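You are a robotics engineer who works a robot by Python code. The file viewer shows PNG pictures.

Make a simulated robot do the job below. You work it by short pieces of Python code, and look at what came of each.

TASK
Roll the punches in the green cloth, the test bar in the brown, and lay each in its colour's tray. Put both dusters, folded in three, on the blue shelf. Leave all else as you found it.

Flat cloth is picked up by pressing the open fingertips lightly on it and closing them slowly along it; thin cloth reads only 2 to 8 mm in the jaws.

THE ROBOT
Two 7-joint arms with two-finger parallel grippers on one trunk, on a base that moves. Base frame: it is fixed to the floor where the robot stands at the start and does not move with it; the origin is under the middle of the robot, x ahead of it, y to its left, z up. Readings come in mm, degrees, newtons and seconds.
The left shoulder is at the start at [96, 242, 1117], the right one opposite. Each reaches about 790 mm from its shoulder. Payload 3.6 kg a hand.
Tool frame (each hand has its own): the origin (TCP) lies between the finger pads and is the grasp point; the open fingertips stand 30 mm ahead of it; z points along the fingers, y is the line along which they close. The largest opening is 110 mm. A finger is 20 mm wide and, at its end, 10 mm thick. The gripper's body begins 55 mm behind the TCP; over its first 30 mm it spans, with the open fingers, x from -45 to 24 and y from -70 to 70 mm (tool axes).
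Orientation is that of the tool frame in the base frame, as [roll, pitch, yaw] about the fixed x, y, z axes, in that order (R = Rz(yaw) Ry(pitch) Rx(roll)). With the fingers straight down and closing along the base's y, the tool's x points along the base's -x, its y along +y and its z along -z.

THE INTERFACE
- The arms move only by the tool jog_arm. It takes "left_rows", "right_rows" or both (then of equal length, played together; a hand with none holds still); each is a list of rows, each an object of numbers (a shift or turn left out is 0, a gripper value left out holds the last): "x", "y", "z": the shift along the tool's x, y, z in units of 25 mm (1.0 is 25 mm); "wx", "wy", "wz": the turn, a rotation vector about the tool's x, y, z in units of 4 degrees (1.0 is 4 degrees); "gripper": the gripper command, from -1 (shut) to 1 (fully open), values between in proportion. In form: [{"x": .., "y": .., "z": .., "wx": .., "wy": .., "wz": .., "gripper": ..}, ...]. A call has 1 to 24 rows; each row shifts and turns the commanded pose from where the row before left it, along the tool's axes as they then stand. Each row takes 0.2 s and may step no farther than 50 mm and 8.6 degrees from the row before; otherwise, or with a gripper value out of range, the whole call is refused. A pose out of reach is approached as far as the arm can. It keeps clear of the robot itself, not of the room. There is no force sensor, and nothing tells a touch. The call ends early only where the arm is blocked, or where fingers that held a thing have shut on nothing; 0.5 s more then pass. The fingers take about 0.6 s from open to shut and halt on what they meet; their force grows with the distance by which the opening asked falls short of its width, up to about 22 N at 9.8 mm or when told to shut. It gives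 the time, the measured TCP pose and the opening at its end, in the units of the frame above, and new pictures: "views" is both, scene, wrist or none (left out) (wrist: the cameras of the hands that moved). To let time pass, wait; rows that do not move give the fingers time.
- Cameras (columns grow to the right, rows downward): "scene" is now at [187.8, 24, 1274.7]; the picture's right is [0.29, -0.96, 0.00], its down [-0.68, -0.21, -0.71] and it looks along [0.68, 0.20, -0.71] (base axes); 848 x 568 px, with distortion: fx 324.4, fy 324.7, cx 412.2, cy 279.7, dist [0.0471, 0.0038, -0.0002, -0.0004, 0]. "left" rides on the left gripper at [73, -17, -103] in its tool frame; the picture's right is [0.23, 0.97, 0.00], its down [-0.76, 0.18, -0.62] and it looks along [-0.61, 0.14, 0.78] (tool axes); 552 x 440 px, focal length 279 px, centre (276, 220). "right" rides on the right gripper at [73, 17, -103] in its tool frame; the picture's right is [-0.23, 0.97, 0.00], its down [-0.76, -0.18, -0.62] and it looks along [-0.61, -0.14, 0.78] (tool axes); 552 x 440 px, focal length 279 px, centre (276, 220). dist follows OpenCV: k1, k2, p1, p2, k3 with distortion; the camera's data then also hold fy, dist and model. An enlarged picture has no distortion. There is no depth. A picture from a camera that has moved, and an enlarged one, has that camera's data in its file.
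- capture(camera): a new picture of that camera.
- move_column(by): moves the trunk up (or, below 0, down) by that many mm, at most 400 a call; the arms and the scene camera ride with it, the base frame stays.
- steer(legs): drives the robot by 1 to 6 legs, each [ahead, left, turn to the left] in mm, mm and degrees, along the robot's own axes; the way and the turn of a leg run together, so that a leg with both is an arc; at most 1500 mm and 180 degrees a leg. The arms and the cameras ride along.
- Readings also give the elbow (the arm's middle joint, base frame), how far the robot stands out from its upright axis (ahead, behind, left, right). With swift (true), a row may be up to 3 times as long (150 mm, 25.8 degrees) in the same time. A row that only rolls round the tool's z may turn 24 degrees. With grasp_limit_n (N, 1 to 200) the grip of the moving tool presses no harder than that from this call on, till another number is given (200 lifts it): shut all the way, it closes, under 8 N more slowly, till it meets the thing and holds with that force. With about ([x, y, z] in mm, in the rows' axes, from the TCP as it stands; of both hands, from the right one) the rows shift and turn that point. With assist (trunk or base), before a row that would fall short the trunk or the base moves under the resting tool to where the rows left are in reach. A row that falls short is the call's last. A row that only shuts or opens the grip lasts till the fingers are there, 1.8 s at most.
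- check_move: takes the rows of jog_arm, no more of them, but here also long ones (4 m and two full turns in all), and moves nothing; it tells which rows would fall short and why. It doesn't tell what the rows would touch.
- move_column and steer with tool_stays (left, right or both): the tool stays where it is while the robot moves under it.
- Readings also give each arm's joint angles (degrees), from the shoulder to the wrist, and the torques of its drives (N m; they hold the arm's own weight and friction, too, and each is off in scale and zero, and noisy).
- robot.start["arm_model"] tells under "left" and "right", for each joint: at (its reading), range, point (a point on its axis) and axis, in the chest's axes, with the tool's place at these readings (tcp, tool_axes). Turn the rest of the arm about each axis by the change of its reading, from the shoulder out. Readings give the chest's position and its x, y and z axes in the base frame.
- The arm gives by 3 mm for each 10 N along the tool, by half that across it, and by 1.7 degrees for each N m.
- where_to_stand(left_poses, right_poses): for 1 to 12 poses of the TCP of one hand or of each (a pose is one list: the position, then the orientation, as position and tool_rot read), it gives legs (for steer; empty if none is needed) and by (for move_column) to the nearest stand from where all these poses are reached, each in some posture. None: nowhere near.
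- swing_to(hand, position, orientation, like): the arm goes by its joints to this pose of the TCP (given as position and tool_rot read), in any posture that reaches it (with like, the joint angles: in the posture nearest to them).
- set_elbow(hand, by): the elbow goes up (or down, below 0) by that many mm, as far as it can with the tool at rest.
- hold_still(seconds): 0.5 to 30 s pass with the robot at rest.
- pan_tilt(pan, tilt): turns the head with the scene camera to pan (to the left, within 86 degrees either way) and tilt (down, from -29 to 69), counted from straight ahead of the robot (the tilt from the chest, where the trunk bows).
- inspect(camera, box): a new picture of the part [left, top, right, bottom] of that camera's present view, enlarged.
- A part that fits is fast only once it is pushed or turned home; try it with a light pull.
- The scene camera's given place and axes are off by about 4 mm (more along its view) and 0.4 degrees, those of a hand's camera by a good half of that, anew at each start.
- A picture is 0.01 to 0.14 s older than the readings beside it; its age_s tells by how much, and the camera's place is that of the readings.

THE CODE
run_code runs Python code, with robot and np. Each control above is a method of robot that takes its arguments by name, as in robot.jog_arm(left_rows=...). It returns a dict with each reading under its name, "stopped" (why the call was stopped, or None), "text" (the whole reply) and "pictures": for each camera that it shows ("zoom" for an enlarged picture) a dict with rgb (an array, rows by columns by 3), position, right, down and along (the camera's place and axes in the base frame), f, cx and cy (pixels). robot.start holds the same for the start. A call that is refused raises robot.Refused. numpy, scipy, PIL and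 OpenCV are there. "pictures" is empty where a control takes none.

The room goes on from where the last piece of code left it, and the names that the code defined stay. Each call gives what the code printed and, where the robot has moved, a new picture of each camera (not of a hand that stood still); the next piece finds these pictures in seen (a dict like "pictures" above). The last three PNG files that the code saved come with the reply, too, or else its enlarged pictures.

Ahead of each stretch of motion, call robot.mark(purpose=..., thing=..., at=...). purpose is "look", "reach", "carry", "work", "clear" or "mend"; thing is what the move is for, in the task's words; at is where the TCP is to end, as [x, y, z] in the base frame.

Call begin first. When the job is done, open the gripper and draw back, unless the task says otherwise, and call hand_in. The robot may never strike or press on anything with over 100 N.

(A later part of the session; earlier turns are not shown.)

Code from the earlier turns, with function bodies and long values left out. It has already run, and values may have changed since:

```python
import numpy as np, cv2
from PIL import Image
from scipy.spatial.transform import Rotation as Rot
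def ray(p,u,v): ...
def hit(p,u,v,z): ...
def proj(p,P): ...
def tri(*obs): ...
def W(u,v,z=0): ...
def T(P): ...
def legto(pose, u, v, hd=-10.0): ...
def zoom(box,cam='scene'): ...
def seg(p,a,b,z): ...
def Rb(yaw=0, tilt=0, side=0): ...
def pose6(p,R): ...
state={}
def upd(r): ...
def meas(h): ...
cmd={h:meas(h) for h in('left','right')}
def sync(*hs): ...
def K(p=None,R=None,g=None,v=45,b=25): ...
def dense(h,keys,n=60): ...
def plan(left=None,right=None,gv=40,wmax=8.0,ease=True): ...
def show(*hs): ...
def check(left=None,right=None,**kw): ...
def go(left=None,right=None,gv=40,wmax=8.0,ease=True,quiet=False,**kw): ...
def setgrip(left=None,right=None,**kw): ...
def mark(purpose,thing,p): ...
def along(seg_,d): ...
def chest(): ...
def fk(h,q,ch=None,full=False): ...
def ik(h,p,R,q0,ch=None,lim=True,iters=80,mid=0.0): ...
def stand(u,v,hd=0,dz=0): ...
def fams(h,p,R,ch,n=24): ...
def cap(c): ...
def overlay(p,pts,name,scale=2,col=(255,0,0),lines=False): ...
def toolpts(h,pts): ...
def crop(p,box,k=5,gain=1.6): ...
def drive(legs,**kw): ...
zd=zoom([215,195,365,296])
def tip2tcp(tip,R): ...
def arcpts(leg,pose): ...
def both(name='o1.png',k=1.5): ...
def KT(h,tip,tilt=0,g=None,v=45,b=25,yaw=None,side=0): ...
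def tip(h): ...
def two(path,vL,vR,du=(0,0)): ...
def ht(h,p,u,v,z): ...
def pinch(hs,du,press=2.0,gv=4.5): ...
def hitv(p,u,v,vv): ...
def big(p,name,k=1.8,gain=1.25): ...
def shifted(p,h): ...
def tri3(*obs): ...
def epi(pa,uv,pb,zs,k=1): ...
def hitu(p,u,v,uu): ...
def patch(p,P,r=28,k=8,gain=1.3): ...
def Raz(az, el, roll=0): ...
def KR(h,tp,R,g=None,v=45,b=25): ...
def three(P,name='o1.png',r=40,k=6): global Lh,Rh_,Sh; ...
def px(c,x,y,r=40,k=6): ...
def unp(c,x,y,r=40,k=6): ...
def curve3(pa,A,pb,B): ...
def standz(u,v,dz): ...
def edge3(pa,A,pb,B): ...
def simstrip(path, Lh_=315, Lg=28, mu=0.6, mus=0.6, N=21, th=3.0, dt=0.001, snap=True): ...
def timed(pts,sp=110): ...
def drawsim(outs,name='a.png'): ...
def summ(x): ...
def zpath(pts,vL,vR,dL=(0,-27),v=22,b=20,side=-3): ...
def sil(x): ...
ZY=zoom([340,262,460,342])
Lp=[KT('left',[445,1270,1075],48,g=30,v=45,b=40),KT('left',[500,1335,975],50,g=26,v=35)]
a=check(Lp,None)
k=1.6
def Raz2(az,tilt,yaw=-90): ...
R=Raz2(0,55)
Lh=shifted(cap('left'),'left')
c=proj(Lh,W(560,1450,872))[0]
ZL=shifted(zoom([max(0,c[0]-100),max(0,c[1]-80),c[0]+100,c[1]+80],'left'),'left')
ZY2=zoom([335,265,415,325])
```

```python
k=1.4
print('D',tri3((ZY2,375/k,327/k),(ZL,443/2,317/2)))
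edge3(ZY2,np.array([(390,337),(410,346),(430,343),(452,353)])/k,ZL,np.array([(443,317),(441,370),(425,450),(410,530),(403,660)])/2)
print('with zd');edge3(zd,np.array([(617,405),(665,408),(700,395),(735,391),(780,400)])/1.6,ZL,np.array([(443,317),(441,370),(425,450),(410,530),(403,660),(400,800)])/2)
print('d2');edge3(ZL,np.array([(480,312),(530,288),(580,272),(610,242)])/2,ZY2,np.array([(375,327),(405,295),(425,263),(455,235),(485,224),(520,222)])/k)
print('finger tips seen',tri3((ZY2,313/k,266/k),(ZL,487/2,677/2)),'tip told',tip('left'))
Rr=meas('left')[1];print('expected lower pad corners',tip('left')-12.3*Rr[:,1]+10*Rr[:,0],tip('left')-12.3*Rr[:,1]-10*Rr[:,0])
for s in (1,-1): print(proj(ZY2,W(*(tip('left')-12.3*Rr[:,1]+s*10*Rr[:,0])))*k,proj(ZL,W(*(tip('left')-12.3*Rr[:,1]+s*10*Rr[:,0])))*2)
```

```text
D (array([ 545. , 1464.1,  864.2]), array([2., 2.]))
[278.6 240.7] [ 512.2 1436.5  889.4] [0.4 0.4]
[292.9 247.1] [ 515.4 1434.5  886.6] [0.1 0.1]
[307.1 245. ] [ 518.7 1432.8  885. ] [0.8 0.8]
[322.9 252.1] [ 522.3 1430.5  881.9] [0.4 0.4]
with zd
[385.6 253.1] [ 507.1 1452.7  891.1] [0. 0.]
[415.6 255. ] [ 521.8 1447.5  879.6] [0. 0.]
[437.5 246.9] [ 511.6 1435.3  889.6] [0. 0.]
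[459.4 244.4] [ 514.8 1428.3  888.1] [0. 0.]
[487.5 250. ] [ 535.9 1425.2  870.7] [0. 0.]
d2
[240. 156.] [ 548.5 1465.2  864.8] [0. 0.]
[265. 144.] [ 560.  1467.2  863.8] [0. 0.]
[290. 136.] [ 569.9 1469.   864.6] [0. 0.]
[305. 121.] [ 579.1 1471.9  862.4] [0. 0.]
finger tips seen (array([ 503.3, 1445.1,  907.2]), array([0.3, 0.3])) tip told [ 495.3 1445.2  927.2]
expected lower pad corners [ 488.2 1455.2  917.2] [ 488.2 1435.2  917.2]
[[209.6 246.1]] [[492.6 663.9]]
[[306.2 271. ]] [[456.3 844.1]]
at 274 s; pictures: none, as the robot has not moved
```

```python
ZL2=shifted(zoom([90,140,250,265],'left'),'left');big(ZL2,'a.png',2,1.3)
k=1.6
for n,a,b in (('elbow cone',(275,572),(870,578)),('A loop foot',(197,610),(780,612)),('A loop top',(275,537),(850,553)),('U end',(270,370),(785,385)),('junction',(428,432),(988,415)),('foot',(380,757),(1035,702)),('foot2',(560,765),(1185,660))):
    X,e=tri3((ZY,a[0]/k,a[1]/k),(zd,b[0]/k,b[1]/k));c=T(ZY['position']);X2=c+(X-c)*0.974
    print(n,X2,e,proj(ZL2,W(*X2))[0]*2)
```

```text
elbow cone [ 450.7 1385.1  881.7] [0.4 0.4] [422.3 740.9]
A loop foot [ 455.  1407.3  866.5] [3.5 3.5] [341.6 438.6]
A loop top [ 459.2 1390.4  882.7] [0.1 0.1] [510.7 659.9]
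U end [ 475.9 1399.4  912.8] [2.9 2.9] [899.2 679.4]
junction [ 462.  1355.2  915.4] [0.1 0.1] [ 766.6 1091.3]
foot [ 432.  1351.7  860.1] [0.1 0.1] [118.5 958.6]
foot2 [ 446.1 1320.4  858.2] [0.3 0.3] [ 273.9 1057.1]
at 274 s; pictures: a.png
```

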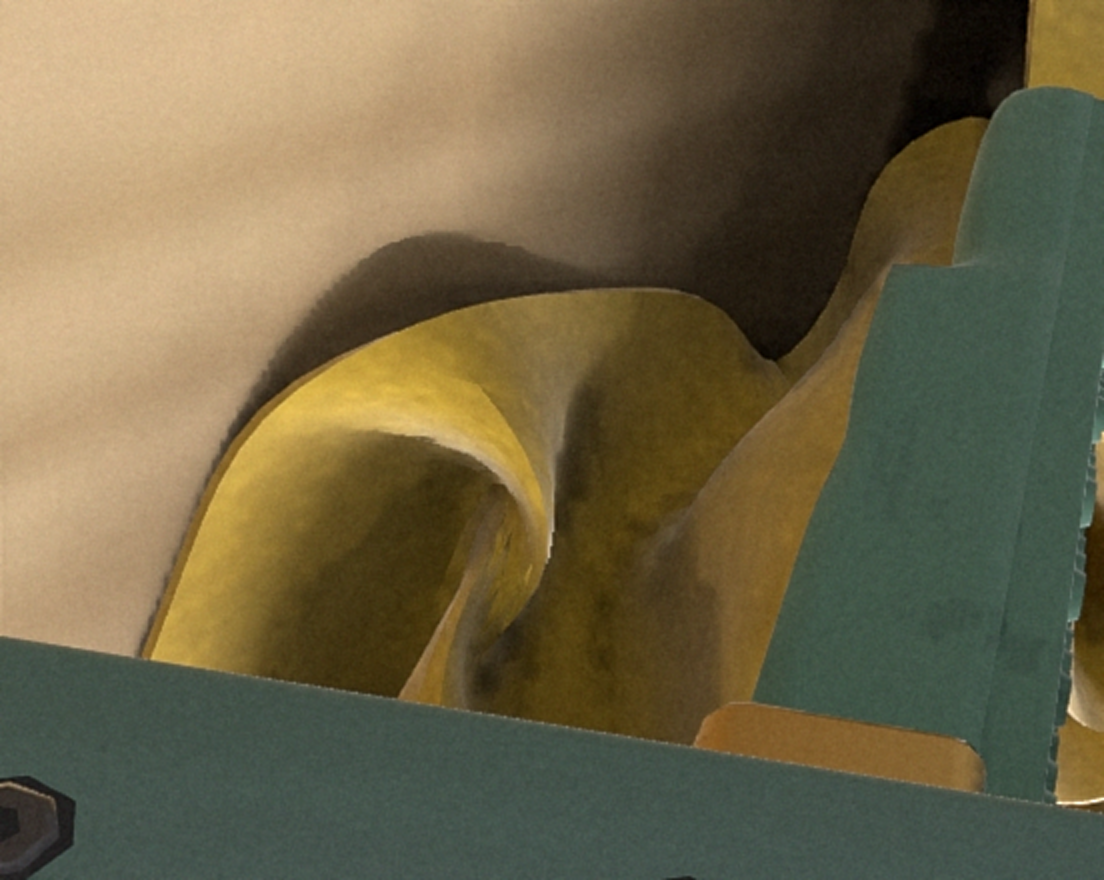

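```python
Lp=[KT('left',[452,1425,930],45,g=26,v=30,b=20),KT('left',[436,1391,912],35,g=26,v=22,b=12),KT('left',[459,1391,878],35,g=26,v=14)]
a=check(Lp,None)
if 'every row' in a['text']:
    mark('reach','yellow duster',[443,1391,902])
    go(Lp,None)
    ZL=shifted(zoom([180,80,380,240],'left'),'left');big(ZL,'a.png',2,1.2)
    ZY2=zoom([335,285,415,345]);big(ZY2,'b.png',1.4,1.9)
```

```text
7 rows: every row is in reach
7 rows
left at [ 446.2 1388.   901.8] off [-0.  -1.  -0.8] rot err 0.1 w 24.7 q [78.7, 53.5, -65.5, 80.9, 80.3, -72.3, -43.3] elb [  62.  1479.6 1050. ]
at 276 s; pictures: scene, left, a.png, b.png
```

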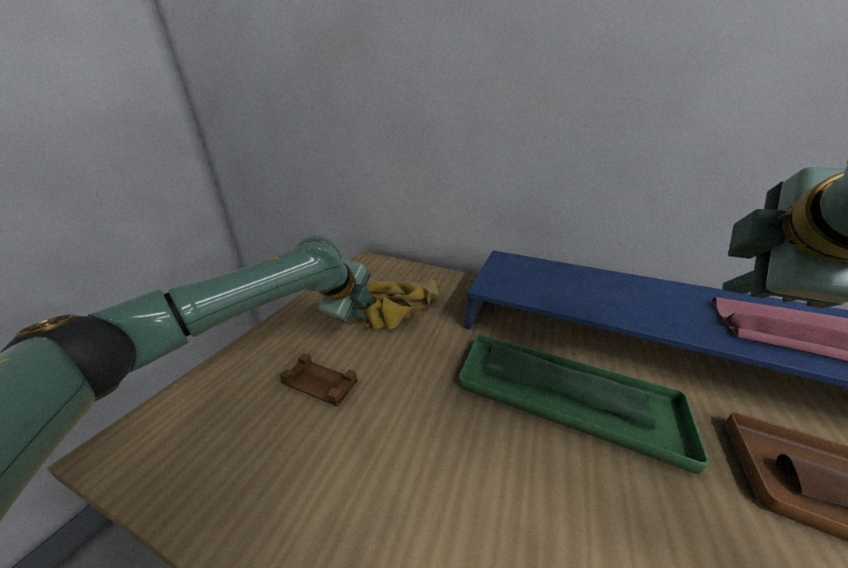

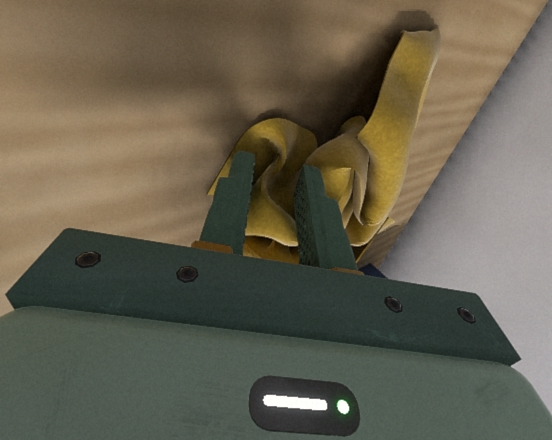

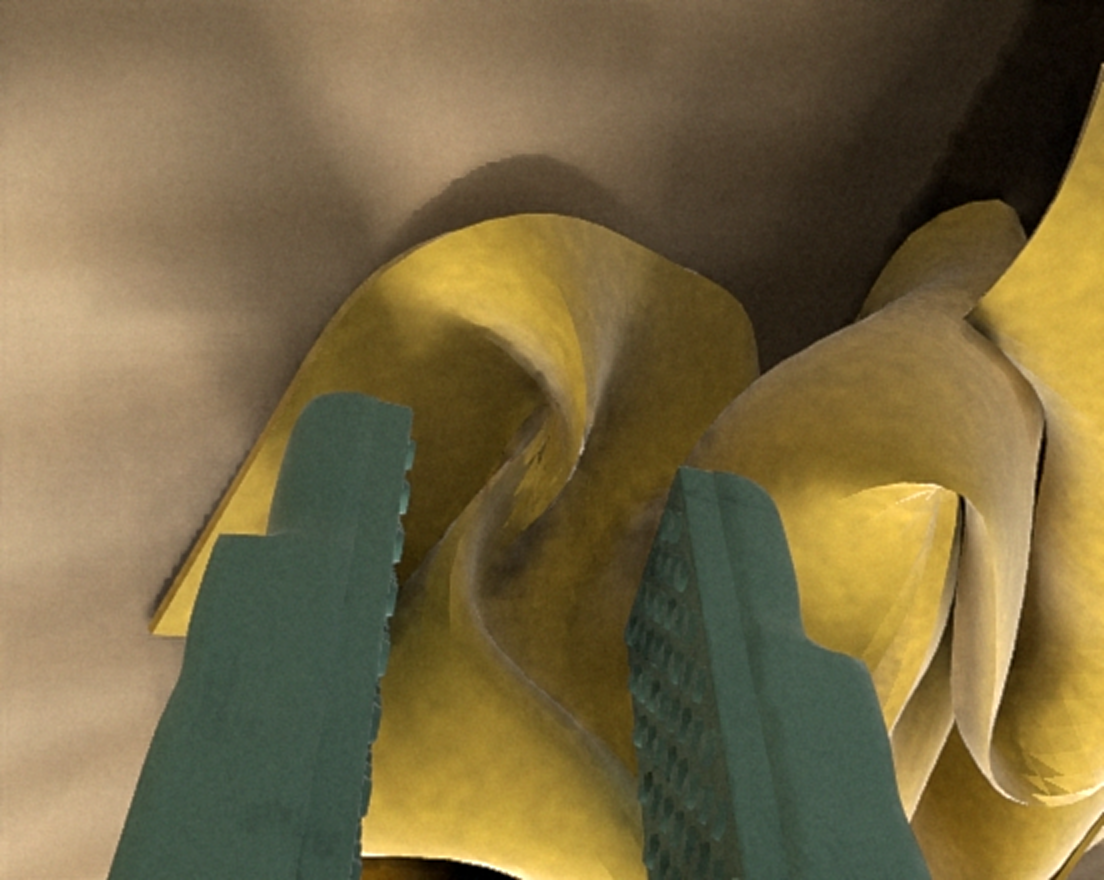

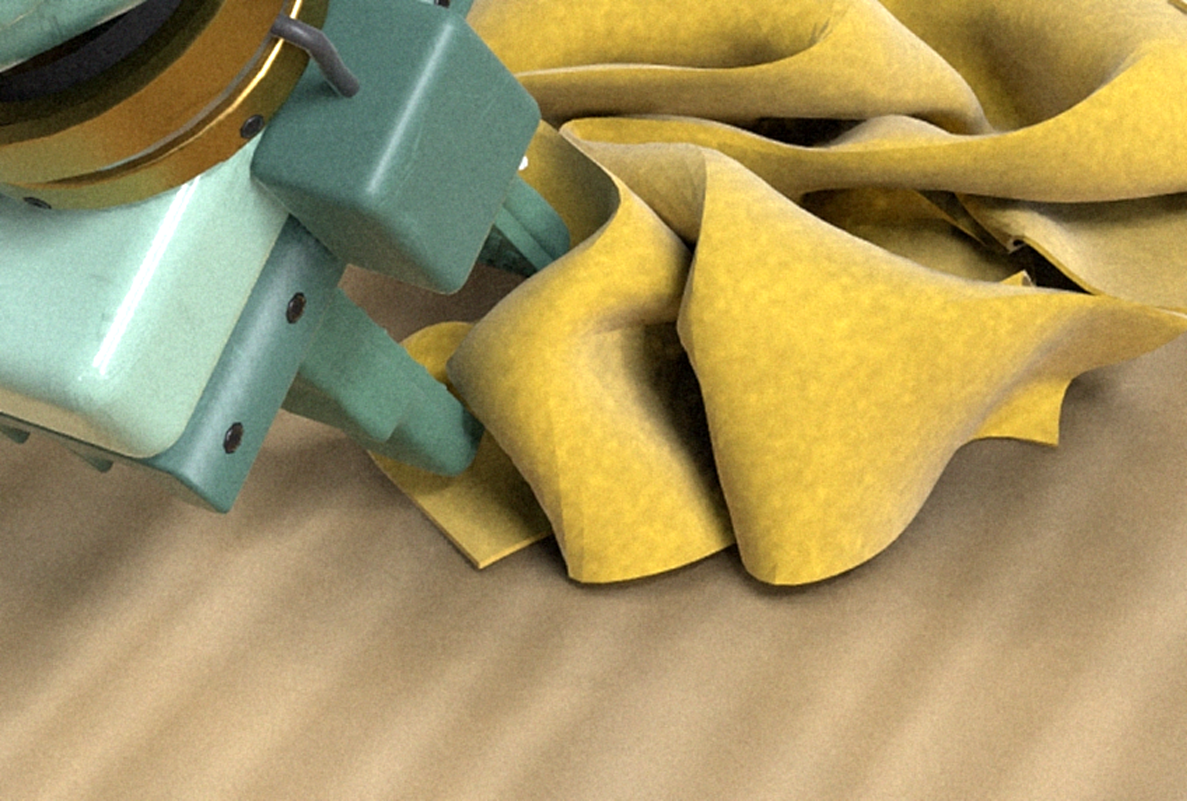

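```python
mark('reach','yellow duster',[448,1390,895])
c=cmd['left'][0]
go([K(c+[2,2,-7],None,4,v=5,b=0),K(None,None,0)],None,gv=7,ease=False)
w=state['left_gripper_width']
if 1.5<w<9.5:
    Lp=[KT('left',[462,1385,960],38,v=25,b=30),KT('left',[470,1350,1270],55,v=45,b=70),KT('left',[380,1030,1365],60,v=40)]
    Rp=[KT('right',[438,830,1108],48,v=45,b=30),KT('right',[330,790,1110],55,v=45,b=70),KT('right',[250,800,1110],60,v=45,g=50)]
    a=check(Lp,None)
    if 'every row' in a['text']:
        mark('carry','yellow duster',[355,1030,1380])
        go(Lp,None)
        r=upd(robot.pan_tilt(pan=0,tilt=15))
```

```text
4 rows
left at [ 448.3 1390.   895.9] off [ 0.  -1.   0.3] rot err 0.3 w 2.0 q [78.2, 53.0, -65.4, 79.7, 80.0, -71.4, -44.4] elb [  63.4 1477.7 1047.9]
20 rows: every row is in reach
20 rows
left at [ 358.5 1026.9 1379.8] off [ 0.  -1.1 -0.2] rot err 0.2 w 2.0 q [136.5, 6.2, -67.9, 69.2, 100.1, -119.7, 5.5] elb [ 119.5 1251.1 1306.9]
at 283 s; pictures: scene, left
```

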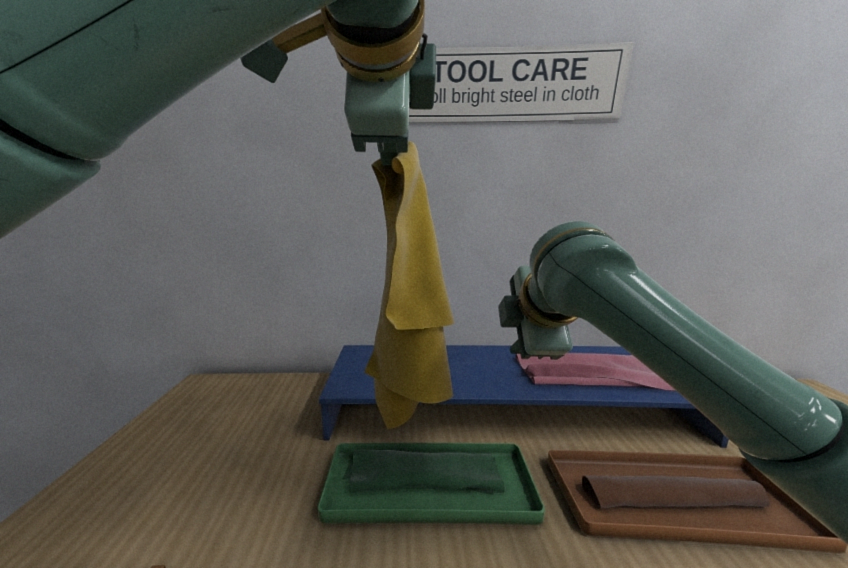

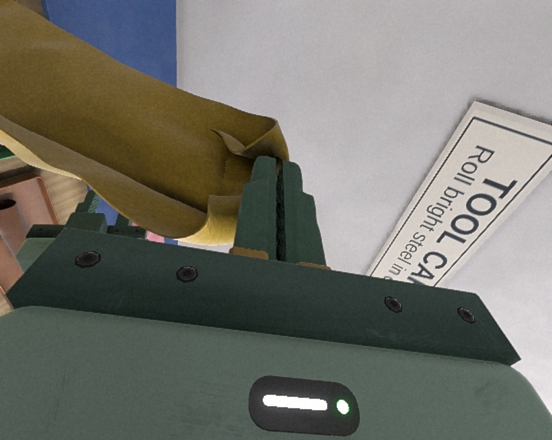

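```python
Z=zoom([300,130,520,440]);big(Z,'a.png',1.7,1.7);print(Z['rgb'].shape)
Z2=zoom([350,280,480,440]);big(Z2,'b.png',1.7,1.7)
Lh=shifted(cap('left'),'left');Rh_=shifted(cap('right'),'right')
Image.fromarray(np.hstack([Lh['rgb'],Rh_['rgb']])).resize((1656,660),Image.BICUBIC).save('c.png')
print(tip('left'),tip('right'))
```

```text
(572, 848, 3)
[ 380.1 1028.5 1364.8] [ 446.5  842.3 1108.1]
at 287 s; pictures: a.png, b.png, c.png
```

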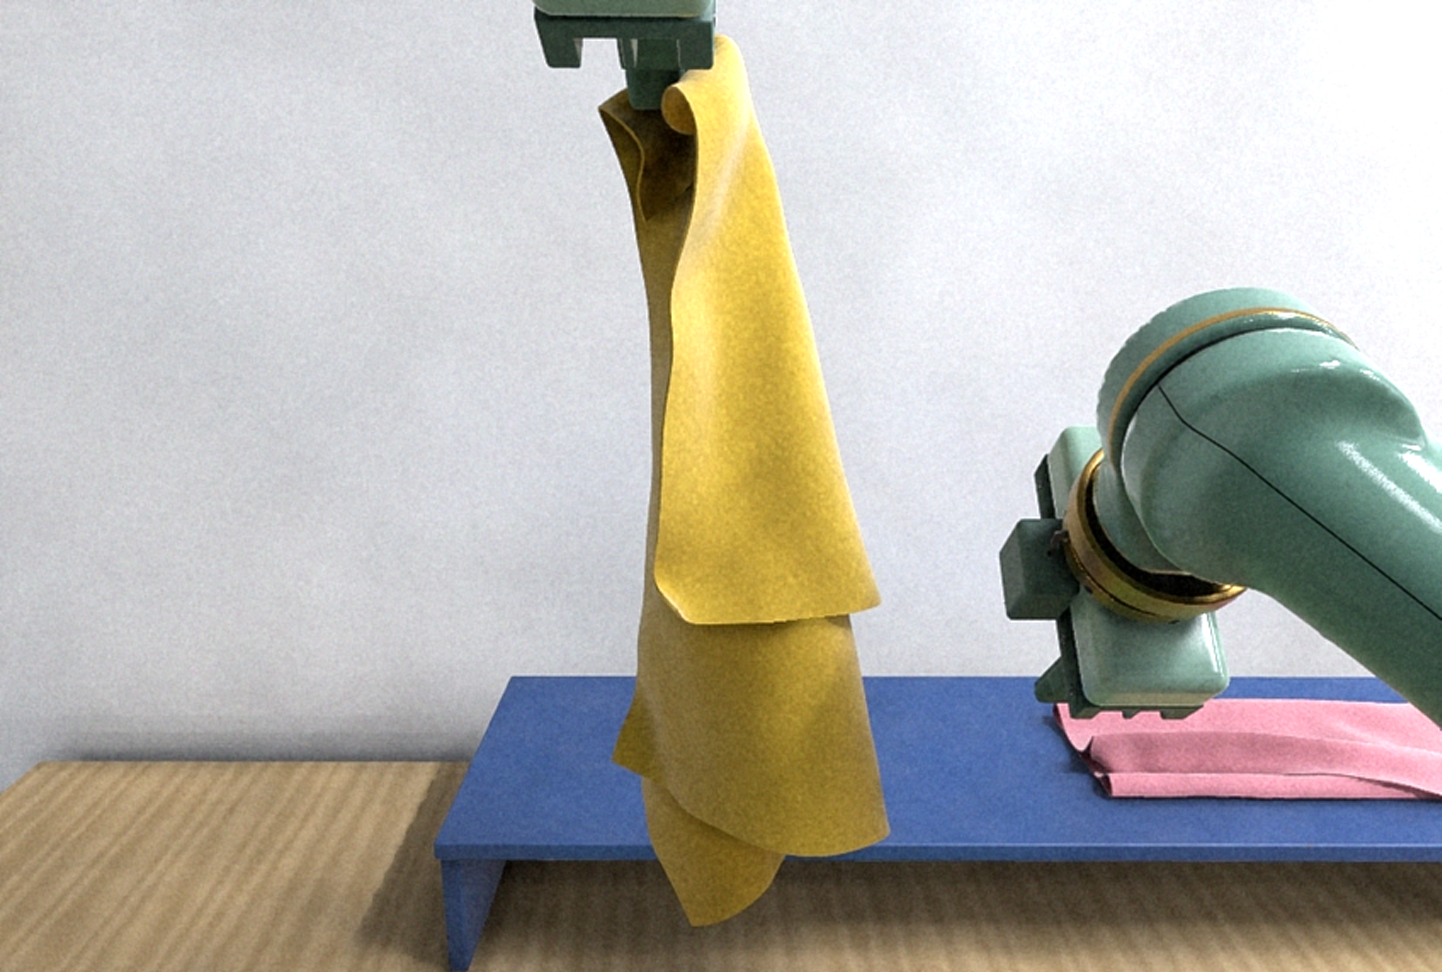

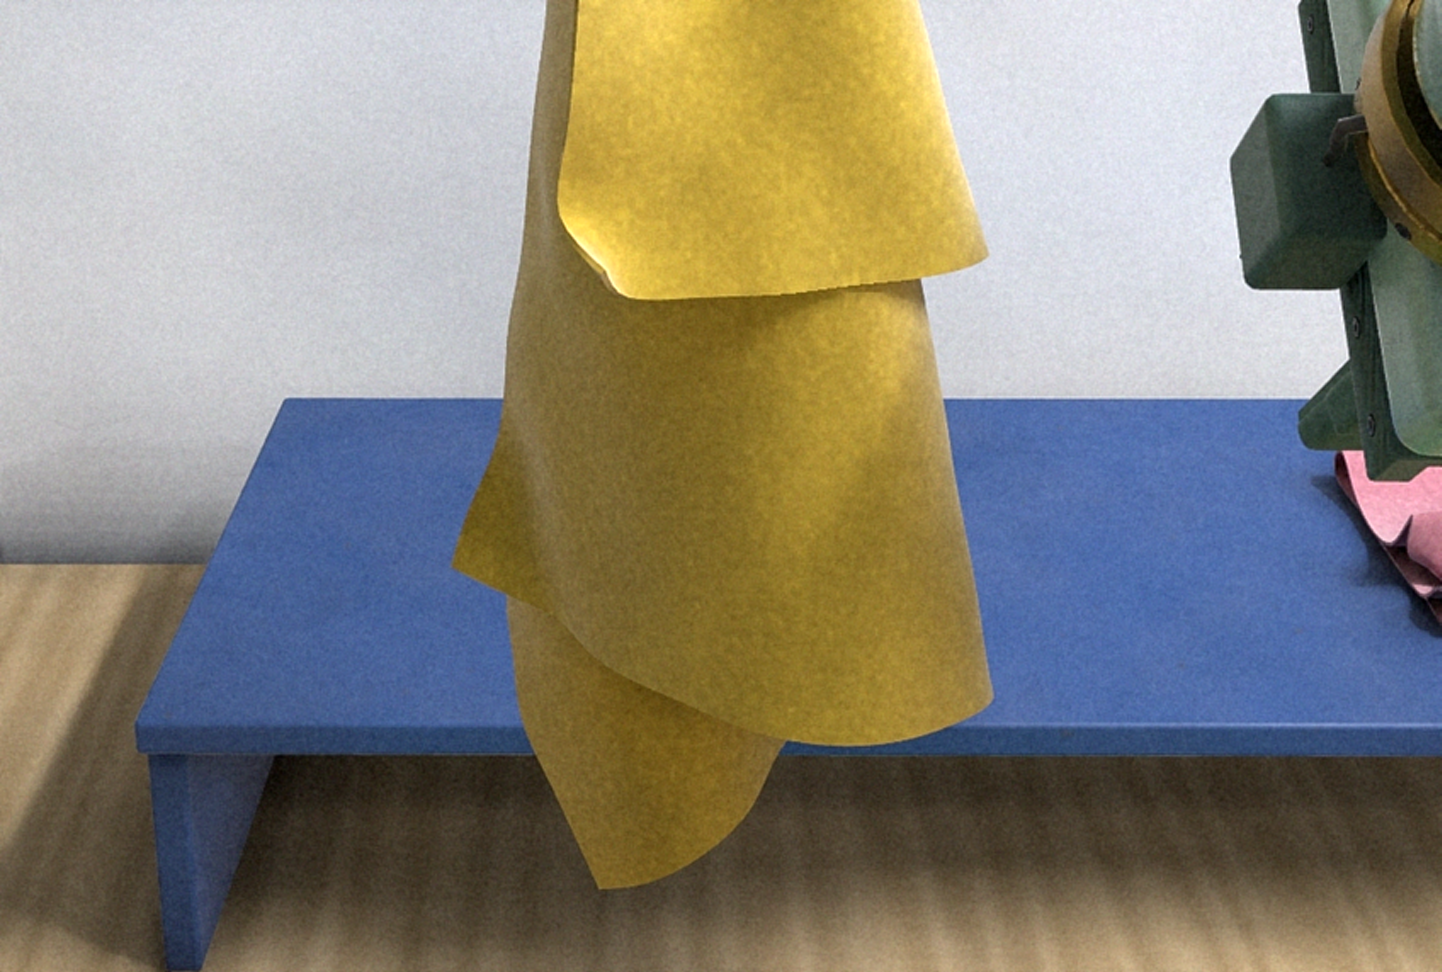

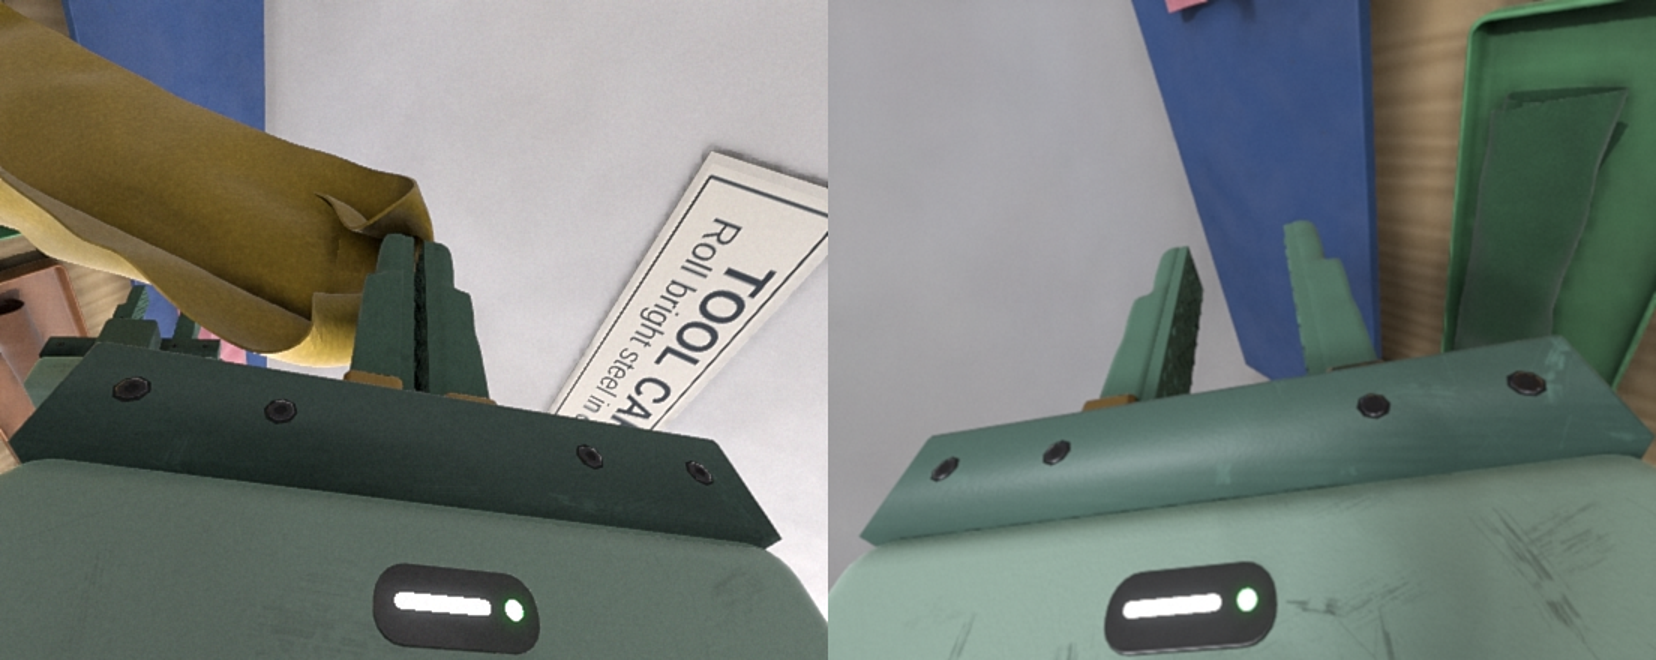

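```python
edge3(Lh,np.array([(240,345),(180,310),(130,260),(60,215),(3,183)])/1.5,Z,np.array([(690,100),(695,170),(685,230),(672,300),(668,400),(660,500),(657,575)])/1.7)
Lp=[KT('left',[400,1035,1358],55,yaw=-68,v=40),KT('left',[420,1040,1350],50,yaw=-48,v=30)]
Rp=[KR('right',[345,860,1135],Rb(50,58),g=50,v=40,b=40),KR('right',[305,965,1175],Raz(5,25),g=56,v=35)]
a=check(Lp,Rp)
```

```text
[160. 230.] [ 320.5 1014.1 1344.8] [0.1 0.1]
[120.  206.7] [ 318.7 1015.2 1322.3] [0. 0.]
[ 86.7 173.3] [ 320.9 1020.1 1298. ] [0. 0.]
[ 40.  143.3] [ 319.5 1022.6 1266.3] [0. 0.]
[  2. 122.] [ 316.7 1024.6 1241.3] [0. 0.]
13 rows: every row is in reach
at 287 s; pictures: scene
```

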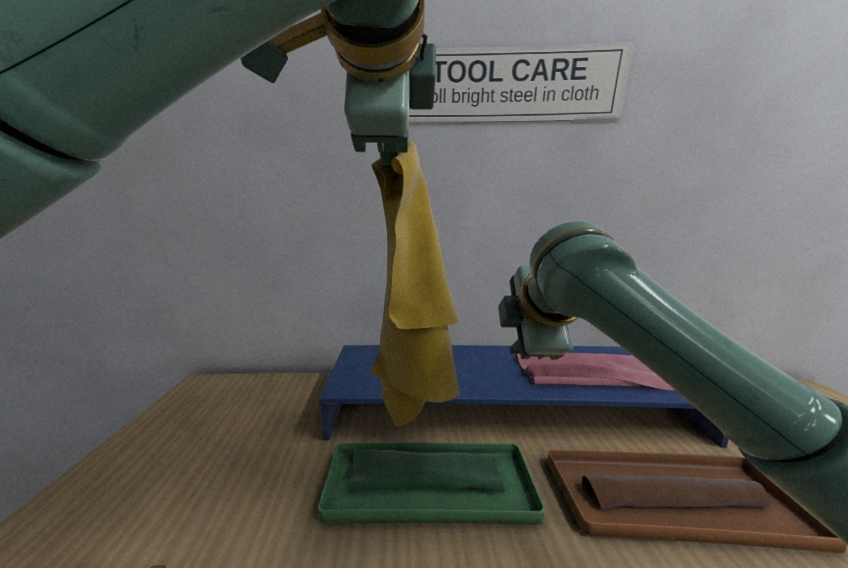

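```python
mark('reach','yellow duster',[280,965,1188])
go(Lp,Rp)
```

```text
13 rows
left at [ 401.9 1036.9 1368.7] off [ 0.4 -1.1 -0.6] rot err 0.2 w 2.0 q [137.1, -0.7, -68.1, 46.0, 102.9, -116.4, 33.5] elb [ 117.  1213.  1308.8]
right at [ 286.9  967.9 1192.7] off [-0.5 -0.8  0. ] rot err 0.1 w 56.5 q [107.1, 17.5, -63.6, 120.8, 95.2, -142.3, 131.3] elb [ 171.6  691.5 1161.1]
at 290 s; pictures: scene, right, left
```

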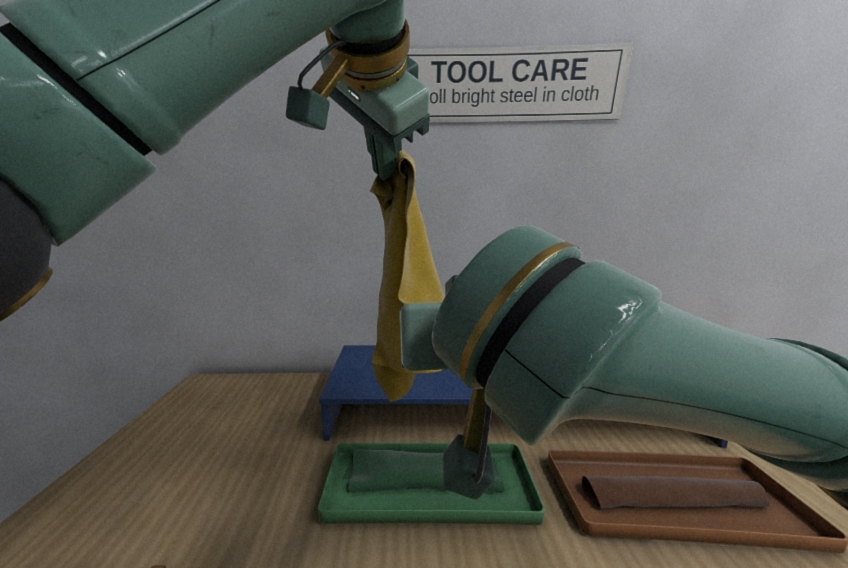

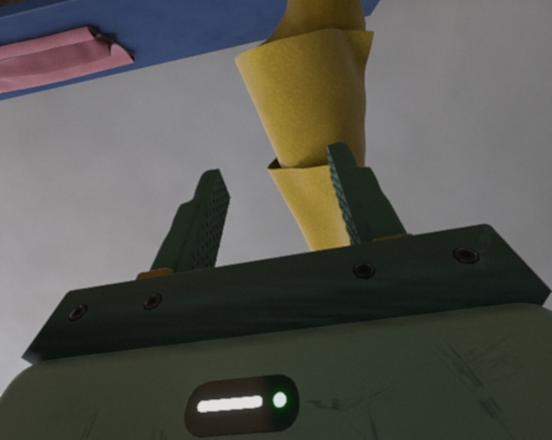

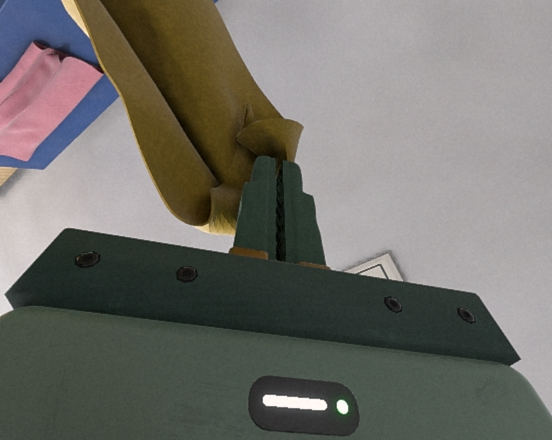

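```python
Sh=cap('scene');Lh=shifted(cap('left'),'left');Rh_=shifted(cap('right'),'right')
Z=zoom([340,150,480,330]);big(Z,'a.png',1.6,1.7)
ZR=shifted(zoom([240,120,400,260],'right'),'right');big(ZR,'b.png',2,1.4)
ZL=shifted(zoom([40,0,320,240],'left'),'left');big(ZL,'c.png',2,1.3)
```

```text
at 293 s; pictures: a.png, b.png, c.png
```

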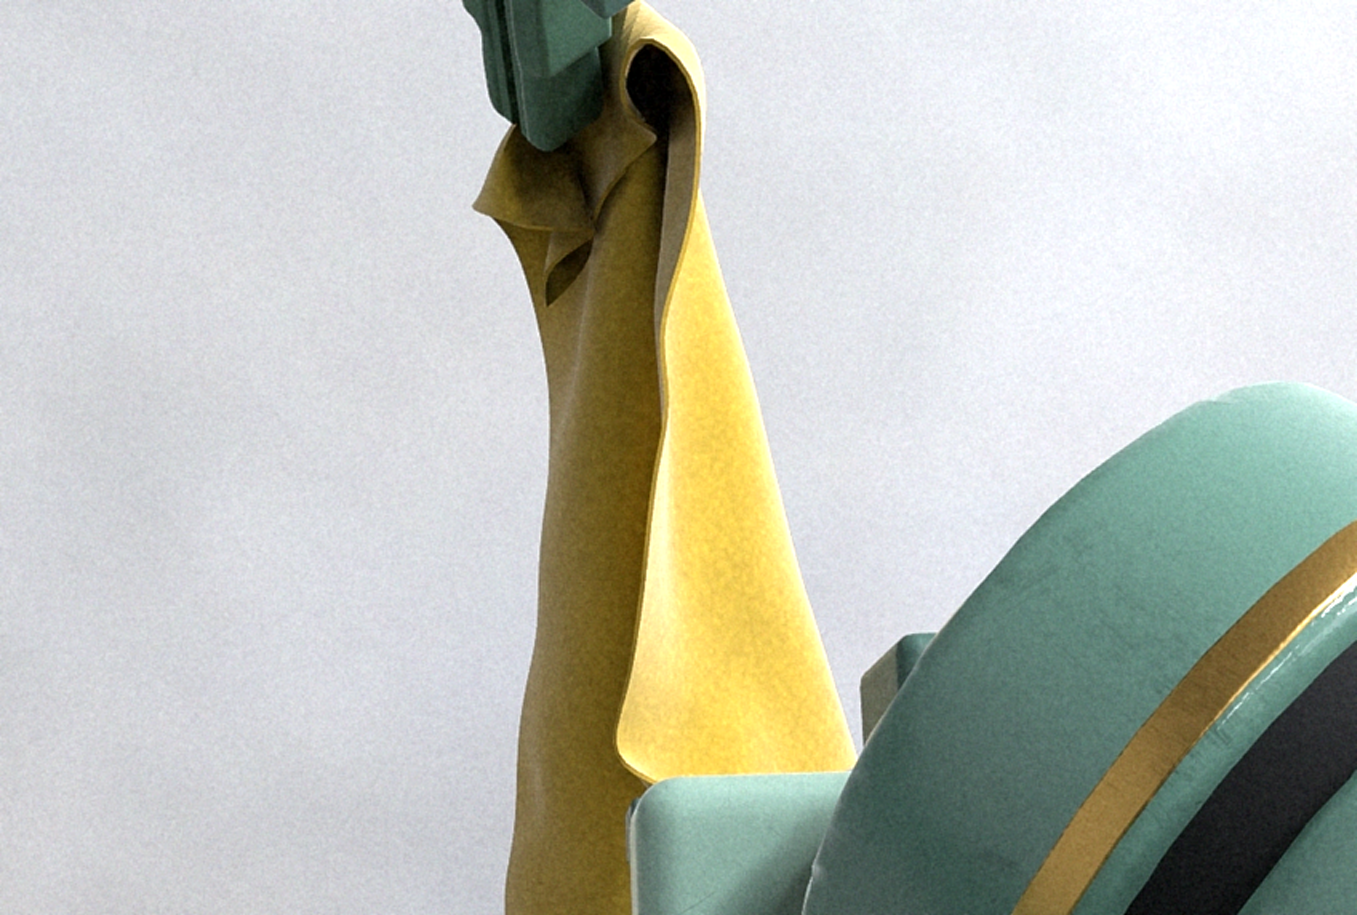

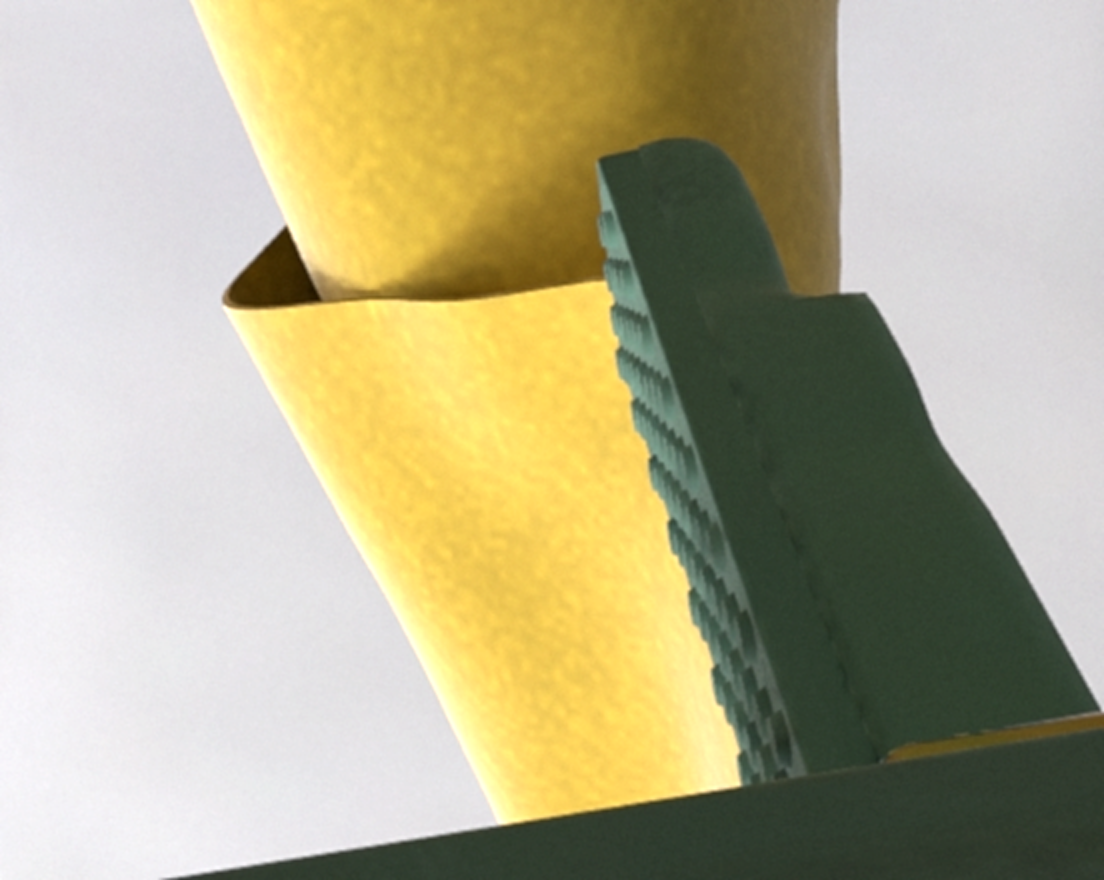

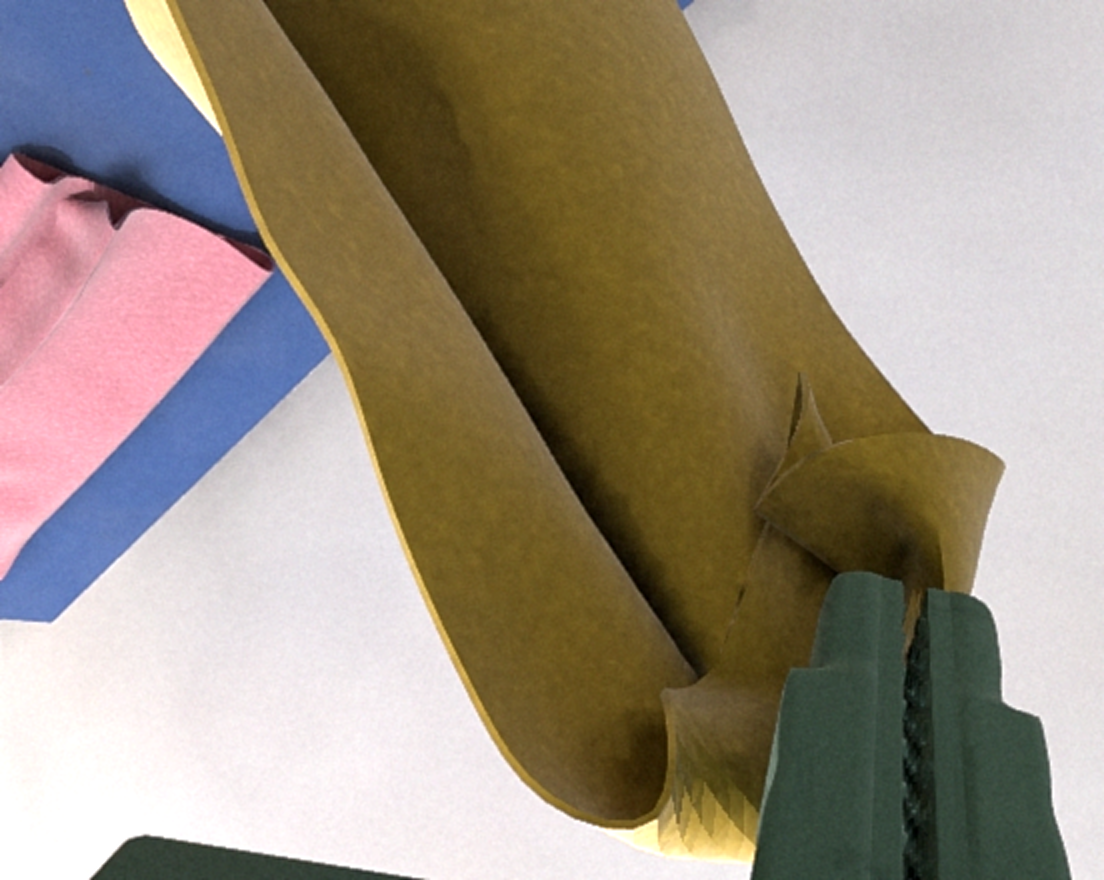

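```python
E=np.array([(650,40),(690,80),(698,140),(694,220),(668,310),(664,420),(650,530),(635,650),(618,745),(630,768),(658,782)])/1.6
edge3(ZL,np.array([(530,780),(460,670),(380,480),(330,340),(260,220),(220,120),(175,5)])/2,Z,E)
print('flap right fold');edge3(ZR,np.array([(225,302),(300,440),(400,620),(500,820)])/2,Z,np.array([(700,190),(740,340),(790,540),(830,680),(857,760),(875,820)])/1.6)
for uu in (345,360): print([hitu(Z,x/1.6,y/1.6,uu) for x,y in ((635,650),(618,745),(630,768),(658,782))],[hitu(ZR,x/2,y/2,uu) for x,y in ((605,282),(480,298))])
```

```text
[265. 390.] [ 376.5 1002.6 1353. ] [0. 0.]
[230. 335.] [ 374.5 1001.3 1337.5] [0. 0.]
[190. 240.] [ 370.7 1005.1 1314.4] [0. 0.]
[165. 170.] [ 368.7 1008.3 1297.9] [0. 0.]
[130. 110.] [ 365.3 1008.9 1283.6] [0. 0.]
[110.  60.] [ 364.6 1010.1 1270.8] [0.1 0.1]
[87.5  2.5] [ 363.3 1011.9 1257.3] [0. 0.]
flap right fold
[112.5 151. ] [ 436.1  955.2 1174.7] [0. 0.]
[150. 220.] [ 421.4  962.7 1196.9] [0. 0.]
[200. 310.] [ 425.2  972.3 1228.7] [0. 0.]
[250. 410.] [ 417.9  981.5 1262.2] [0. 0.]
[array([ 345. , 1015.6, 1229.1]), array([ 345. , 1019.7, 1206.1]), array([ 345. , 1017. , 1200.4]), array([ 345. , 1010.4, 1197. ])] [array([ 345. ,  999.9, 1178. ]), array([ 345. ,  986.5, 1176.8])]
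[array([ 360. , 1016.1, 1225.1]), array([ 360. , 1020.4, 1201.2]), array([ 360. , 1017.6, 1195.3]), array([ 360. , 1010.7, 1191.7])] [array([ 360. , 1002.3, 1179. ]), array([ 360. ,  987.9, 1177.8])]
at 293 s; pictures: none, as the robot has not moved
```

```python
for az,el in ((-5,20),(-12,20),(-20,15),(-12,10)):
    R=Raz(az,el);g=np.array([368,1003,1192.])
    print(az,el);check(None,[KR('right',g-55*R[:,2],R,g=56,v=25,b=0),KR('right',g,R,g=56,v=20)])
```

```text
-5 20
7 rows: every row is in reach
-12 20
7 rows: every row is in reach
-20 15
8 rows: every row is in reach
-12 10
7 rows: every row is in reach
at 293 s; pictures: scene
```

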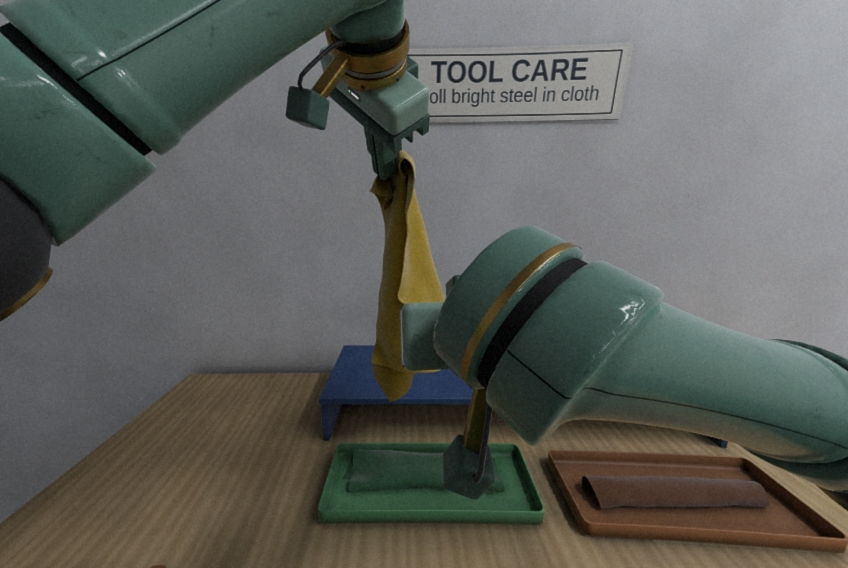

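```python
R=Raz(-15,10);g=np.array([368,1003,1192.])
ZR0,Z0_=ZR,Z
mark('reach','yellow duster',list(g-85*R[:,2]))
go(None,[KR('right',g-55*R[:,2],R,g=56,v=20,b=0)])
ZR=shifted(zoom([200,100,380,250],'right'),'right');big(ZR,'b.png',2,1.4)
```

```text
5 rows
right at [ 297.  1029.9 1211.9] off [ 0.3 -0.8  0.1] rot err 0.1 w 56.5 q [134.6, -0.4, -95.3, 102.7, 102.5, -143.0, 162.5] elb [ 132.6  792.4 1287. ]
at 295 s; pictures: scene, right, b.png
```

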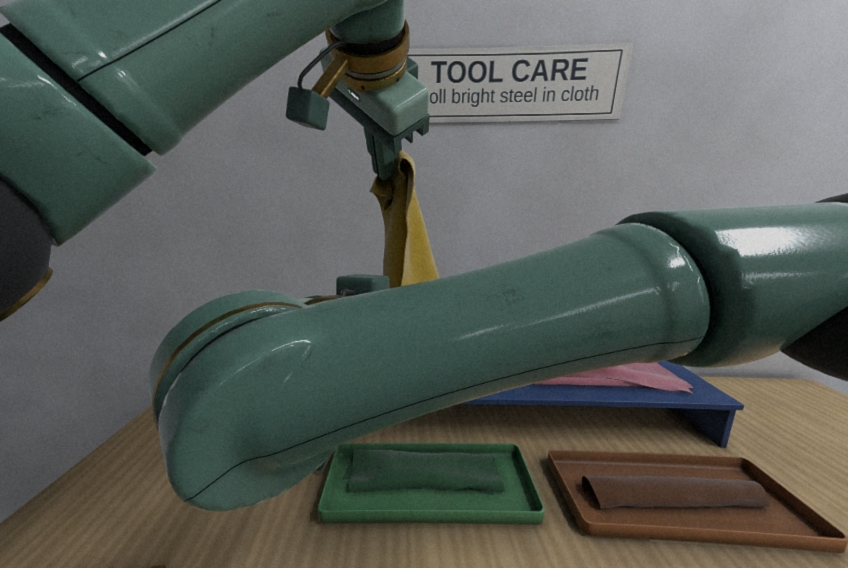

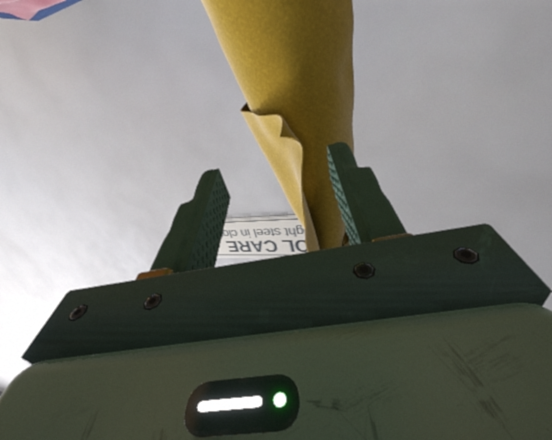

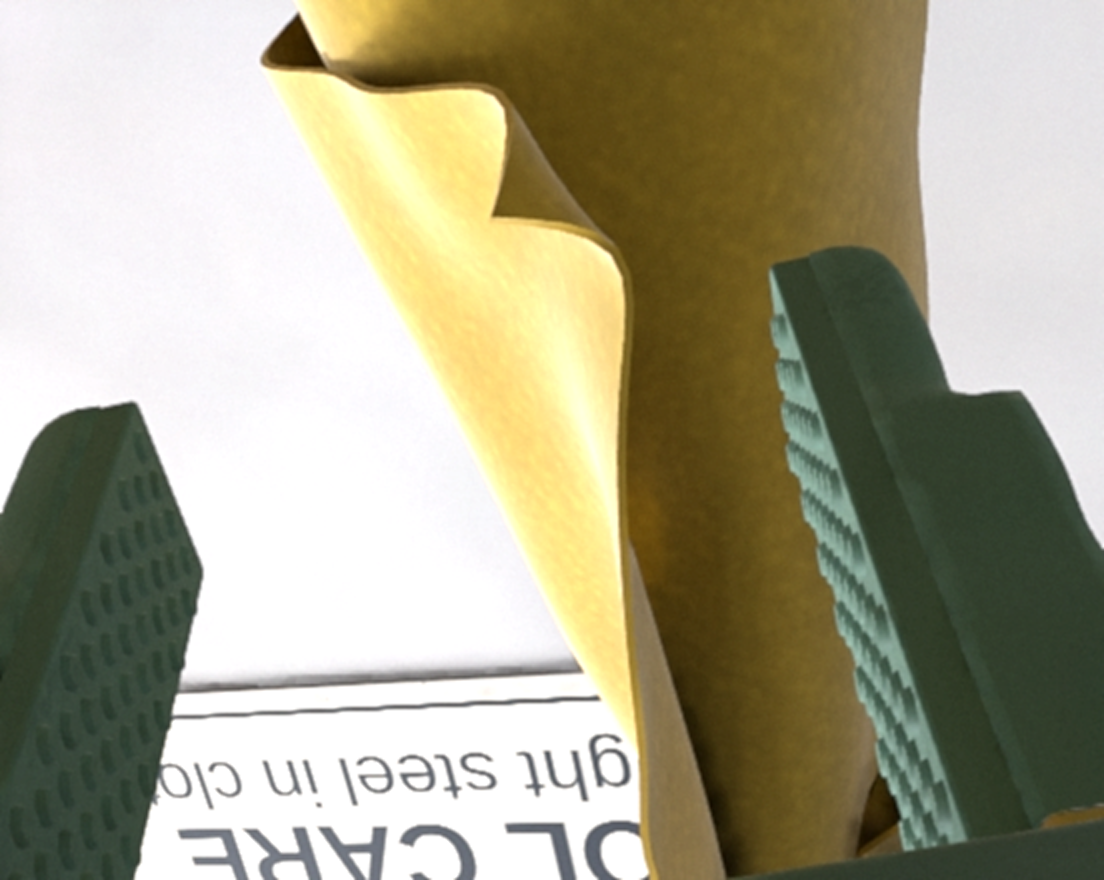

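```python
p,R=meas('right');tp=tip('right')
def rel(X): return np.round(R.T@(np.array(X)-tp),1)
Esc=np.array([(650,530),(635,650),(618,745),(622,758),(635,770),(658,782),(690,792)])/1.6
def e3(pa,A,pb,B):
    B=np.array(B,float);t=np.linspace(0,len(B)-1,400);Bd=np.stack([np.interp(t,range(len(B)),B[:,i]) for i in (0,1)],1);o=[]
    for a in A:
        best=min(((tri((pa,*a),(pb,*b))) for b in Bd),key=lambda r:r[1][0]);o.append(T(best[0]));print(a,T(best[0]),np.round(best[1],1),'tool',rel(T(best[0])))
    return o
e3(ZR,np.array([(625,550),(625,400),(628,290),(610,245),(560,224),(495,215)])/2,Z0_,Esc)
print('long edge');e3(ZR,np.array([(505,105),(480,88),(400,88),(330,70),(264,62)])/2,ZR0,np.array([(720,265),(605,282),(480,298),(350,300),(225,302)])/2)
for zz in (1180,1186): print([rel(T(hit(ZR,x/2,y/2,zz))) for x,y in ((505,105),(480,88),(400,88))])
```

```text
[312.5 275. ] [ 366.3 1014.6 1236.7] [0. 0.] tool [-42.9  11.3  42.3]
[312.5 200. ] [ 369.5 1017.3 1218.1] [0. 0.] tool [-24.9  14.7  47.9]
[314. 145.] [ 371.8 1019.5 1205.2] [0. 0.] tool [-12.5  17.5  51.6]
[305.  122.5] [ 365.1 1020.2 1197.9] [0. 0.] tool [-4.2 16.4 46.3]
[280. 112.] [ 361.7 1015.9 1193.9] [0. 0.] tool [ 0.1 11.4 44.9]
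[247.5 107.5] [ 359.7 1009.3 1191.3] [0. 0.] tool [ 2.7  4.5 45.1]
long edge
[252.5  52.5] [ 356.8 1013.9 1179.5] [0. 0.] tool [15.   8.2 43.2]
[240.  44.] [ 375.6 1005.3 1180.1] [0. 0.] tool [11.   4.7 63.2]
[200.  44.] [ 383.7  992.3 1179.4] [0. 0.] tool [ 9.7 -5.8 74.4]
[165.  35.] [ 398.1  977.4 1177.4] [0. 0.] tool [  8.6 -16.4  92.2]
[132.  31.] [ 403.9  965.6 1175.3] [0. 0.] tool [  9.2 -26.4 101. ]
[array([14. ,  8.1, 46.3]), array([11.1,  4.7, 62.8]), array([ 8.3, -6.3, 78.8])]
[array([ 1.1,  5.9, 85.2]), array([ -2.4,   1.8, 105.3]), array([ -5.8, -11.6, 124.7])]
at 295 s; pictures: none, as the robot has not moved
```

```python
g=tp+70*R[:,2]+5*R[:,1]-1*R[:,0];Rc=cmd['right'][1]
path=[KR('right',g,Rc,g=44,v=16)]
a=check(None,path)
if 'every row' in a['text']:
    mark('reach','yellow duster',list(g-30*R[:,2]))
    go(None,path)
    ZR=shifted(zoom([200,100,380,250],'right'),'right');big(ZR,'b.png',2,1.4)
```

```text
6 rows: every row is in reach
6 rows
right at [ 364.9 1015.9 1201.7] off [-0.2 -1.   0.8] rot err 0.3 w 43.5 q [129.3, 1.9, -97.7, 93.7, 84.1, -127.1, 145.2] elb [ 147.9  779.8 1261.2]
at 296 s; pictures: scene, right, b.png
```

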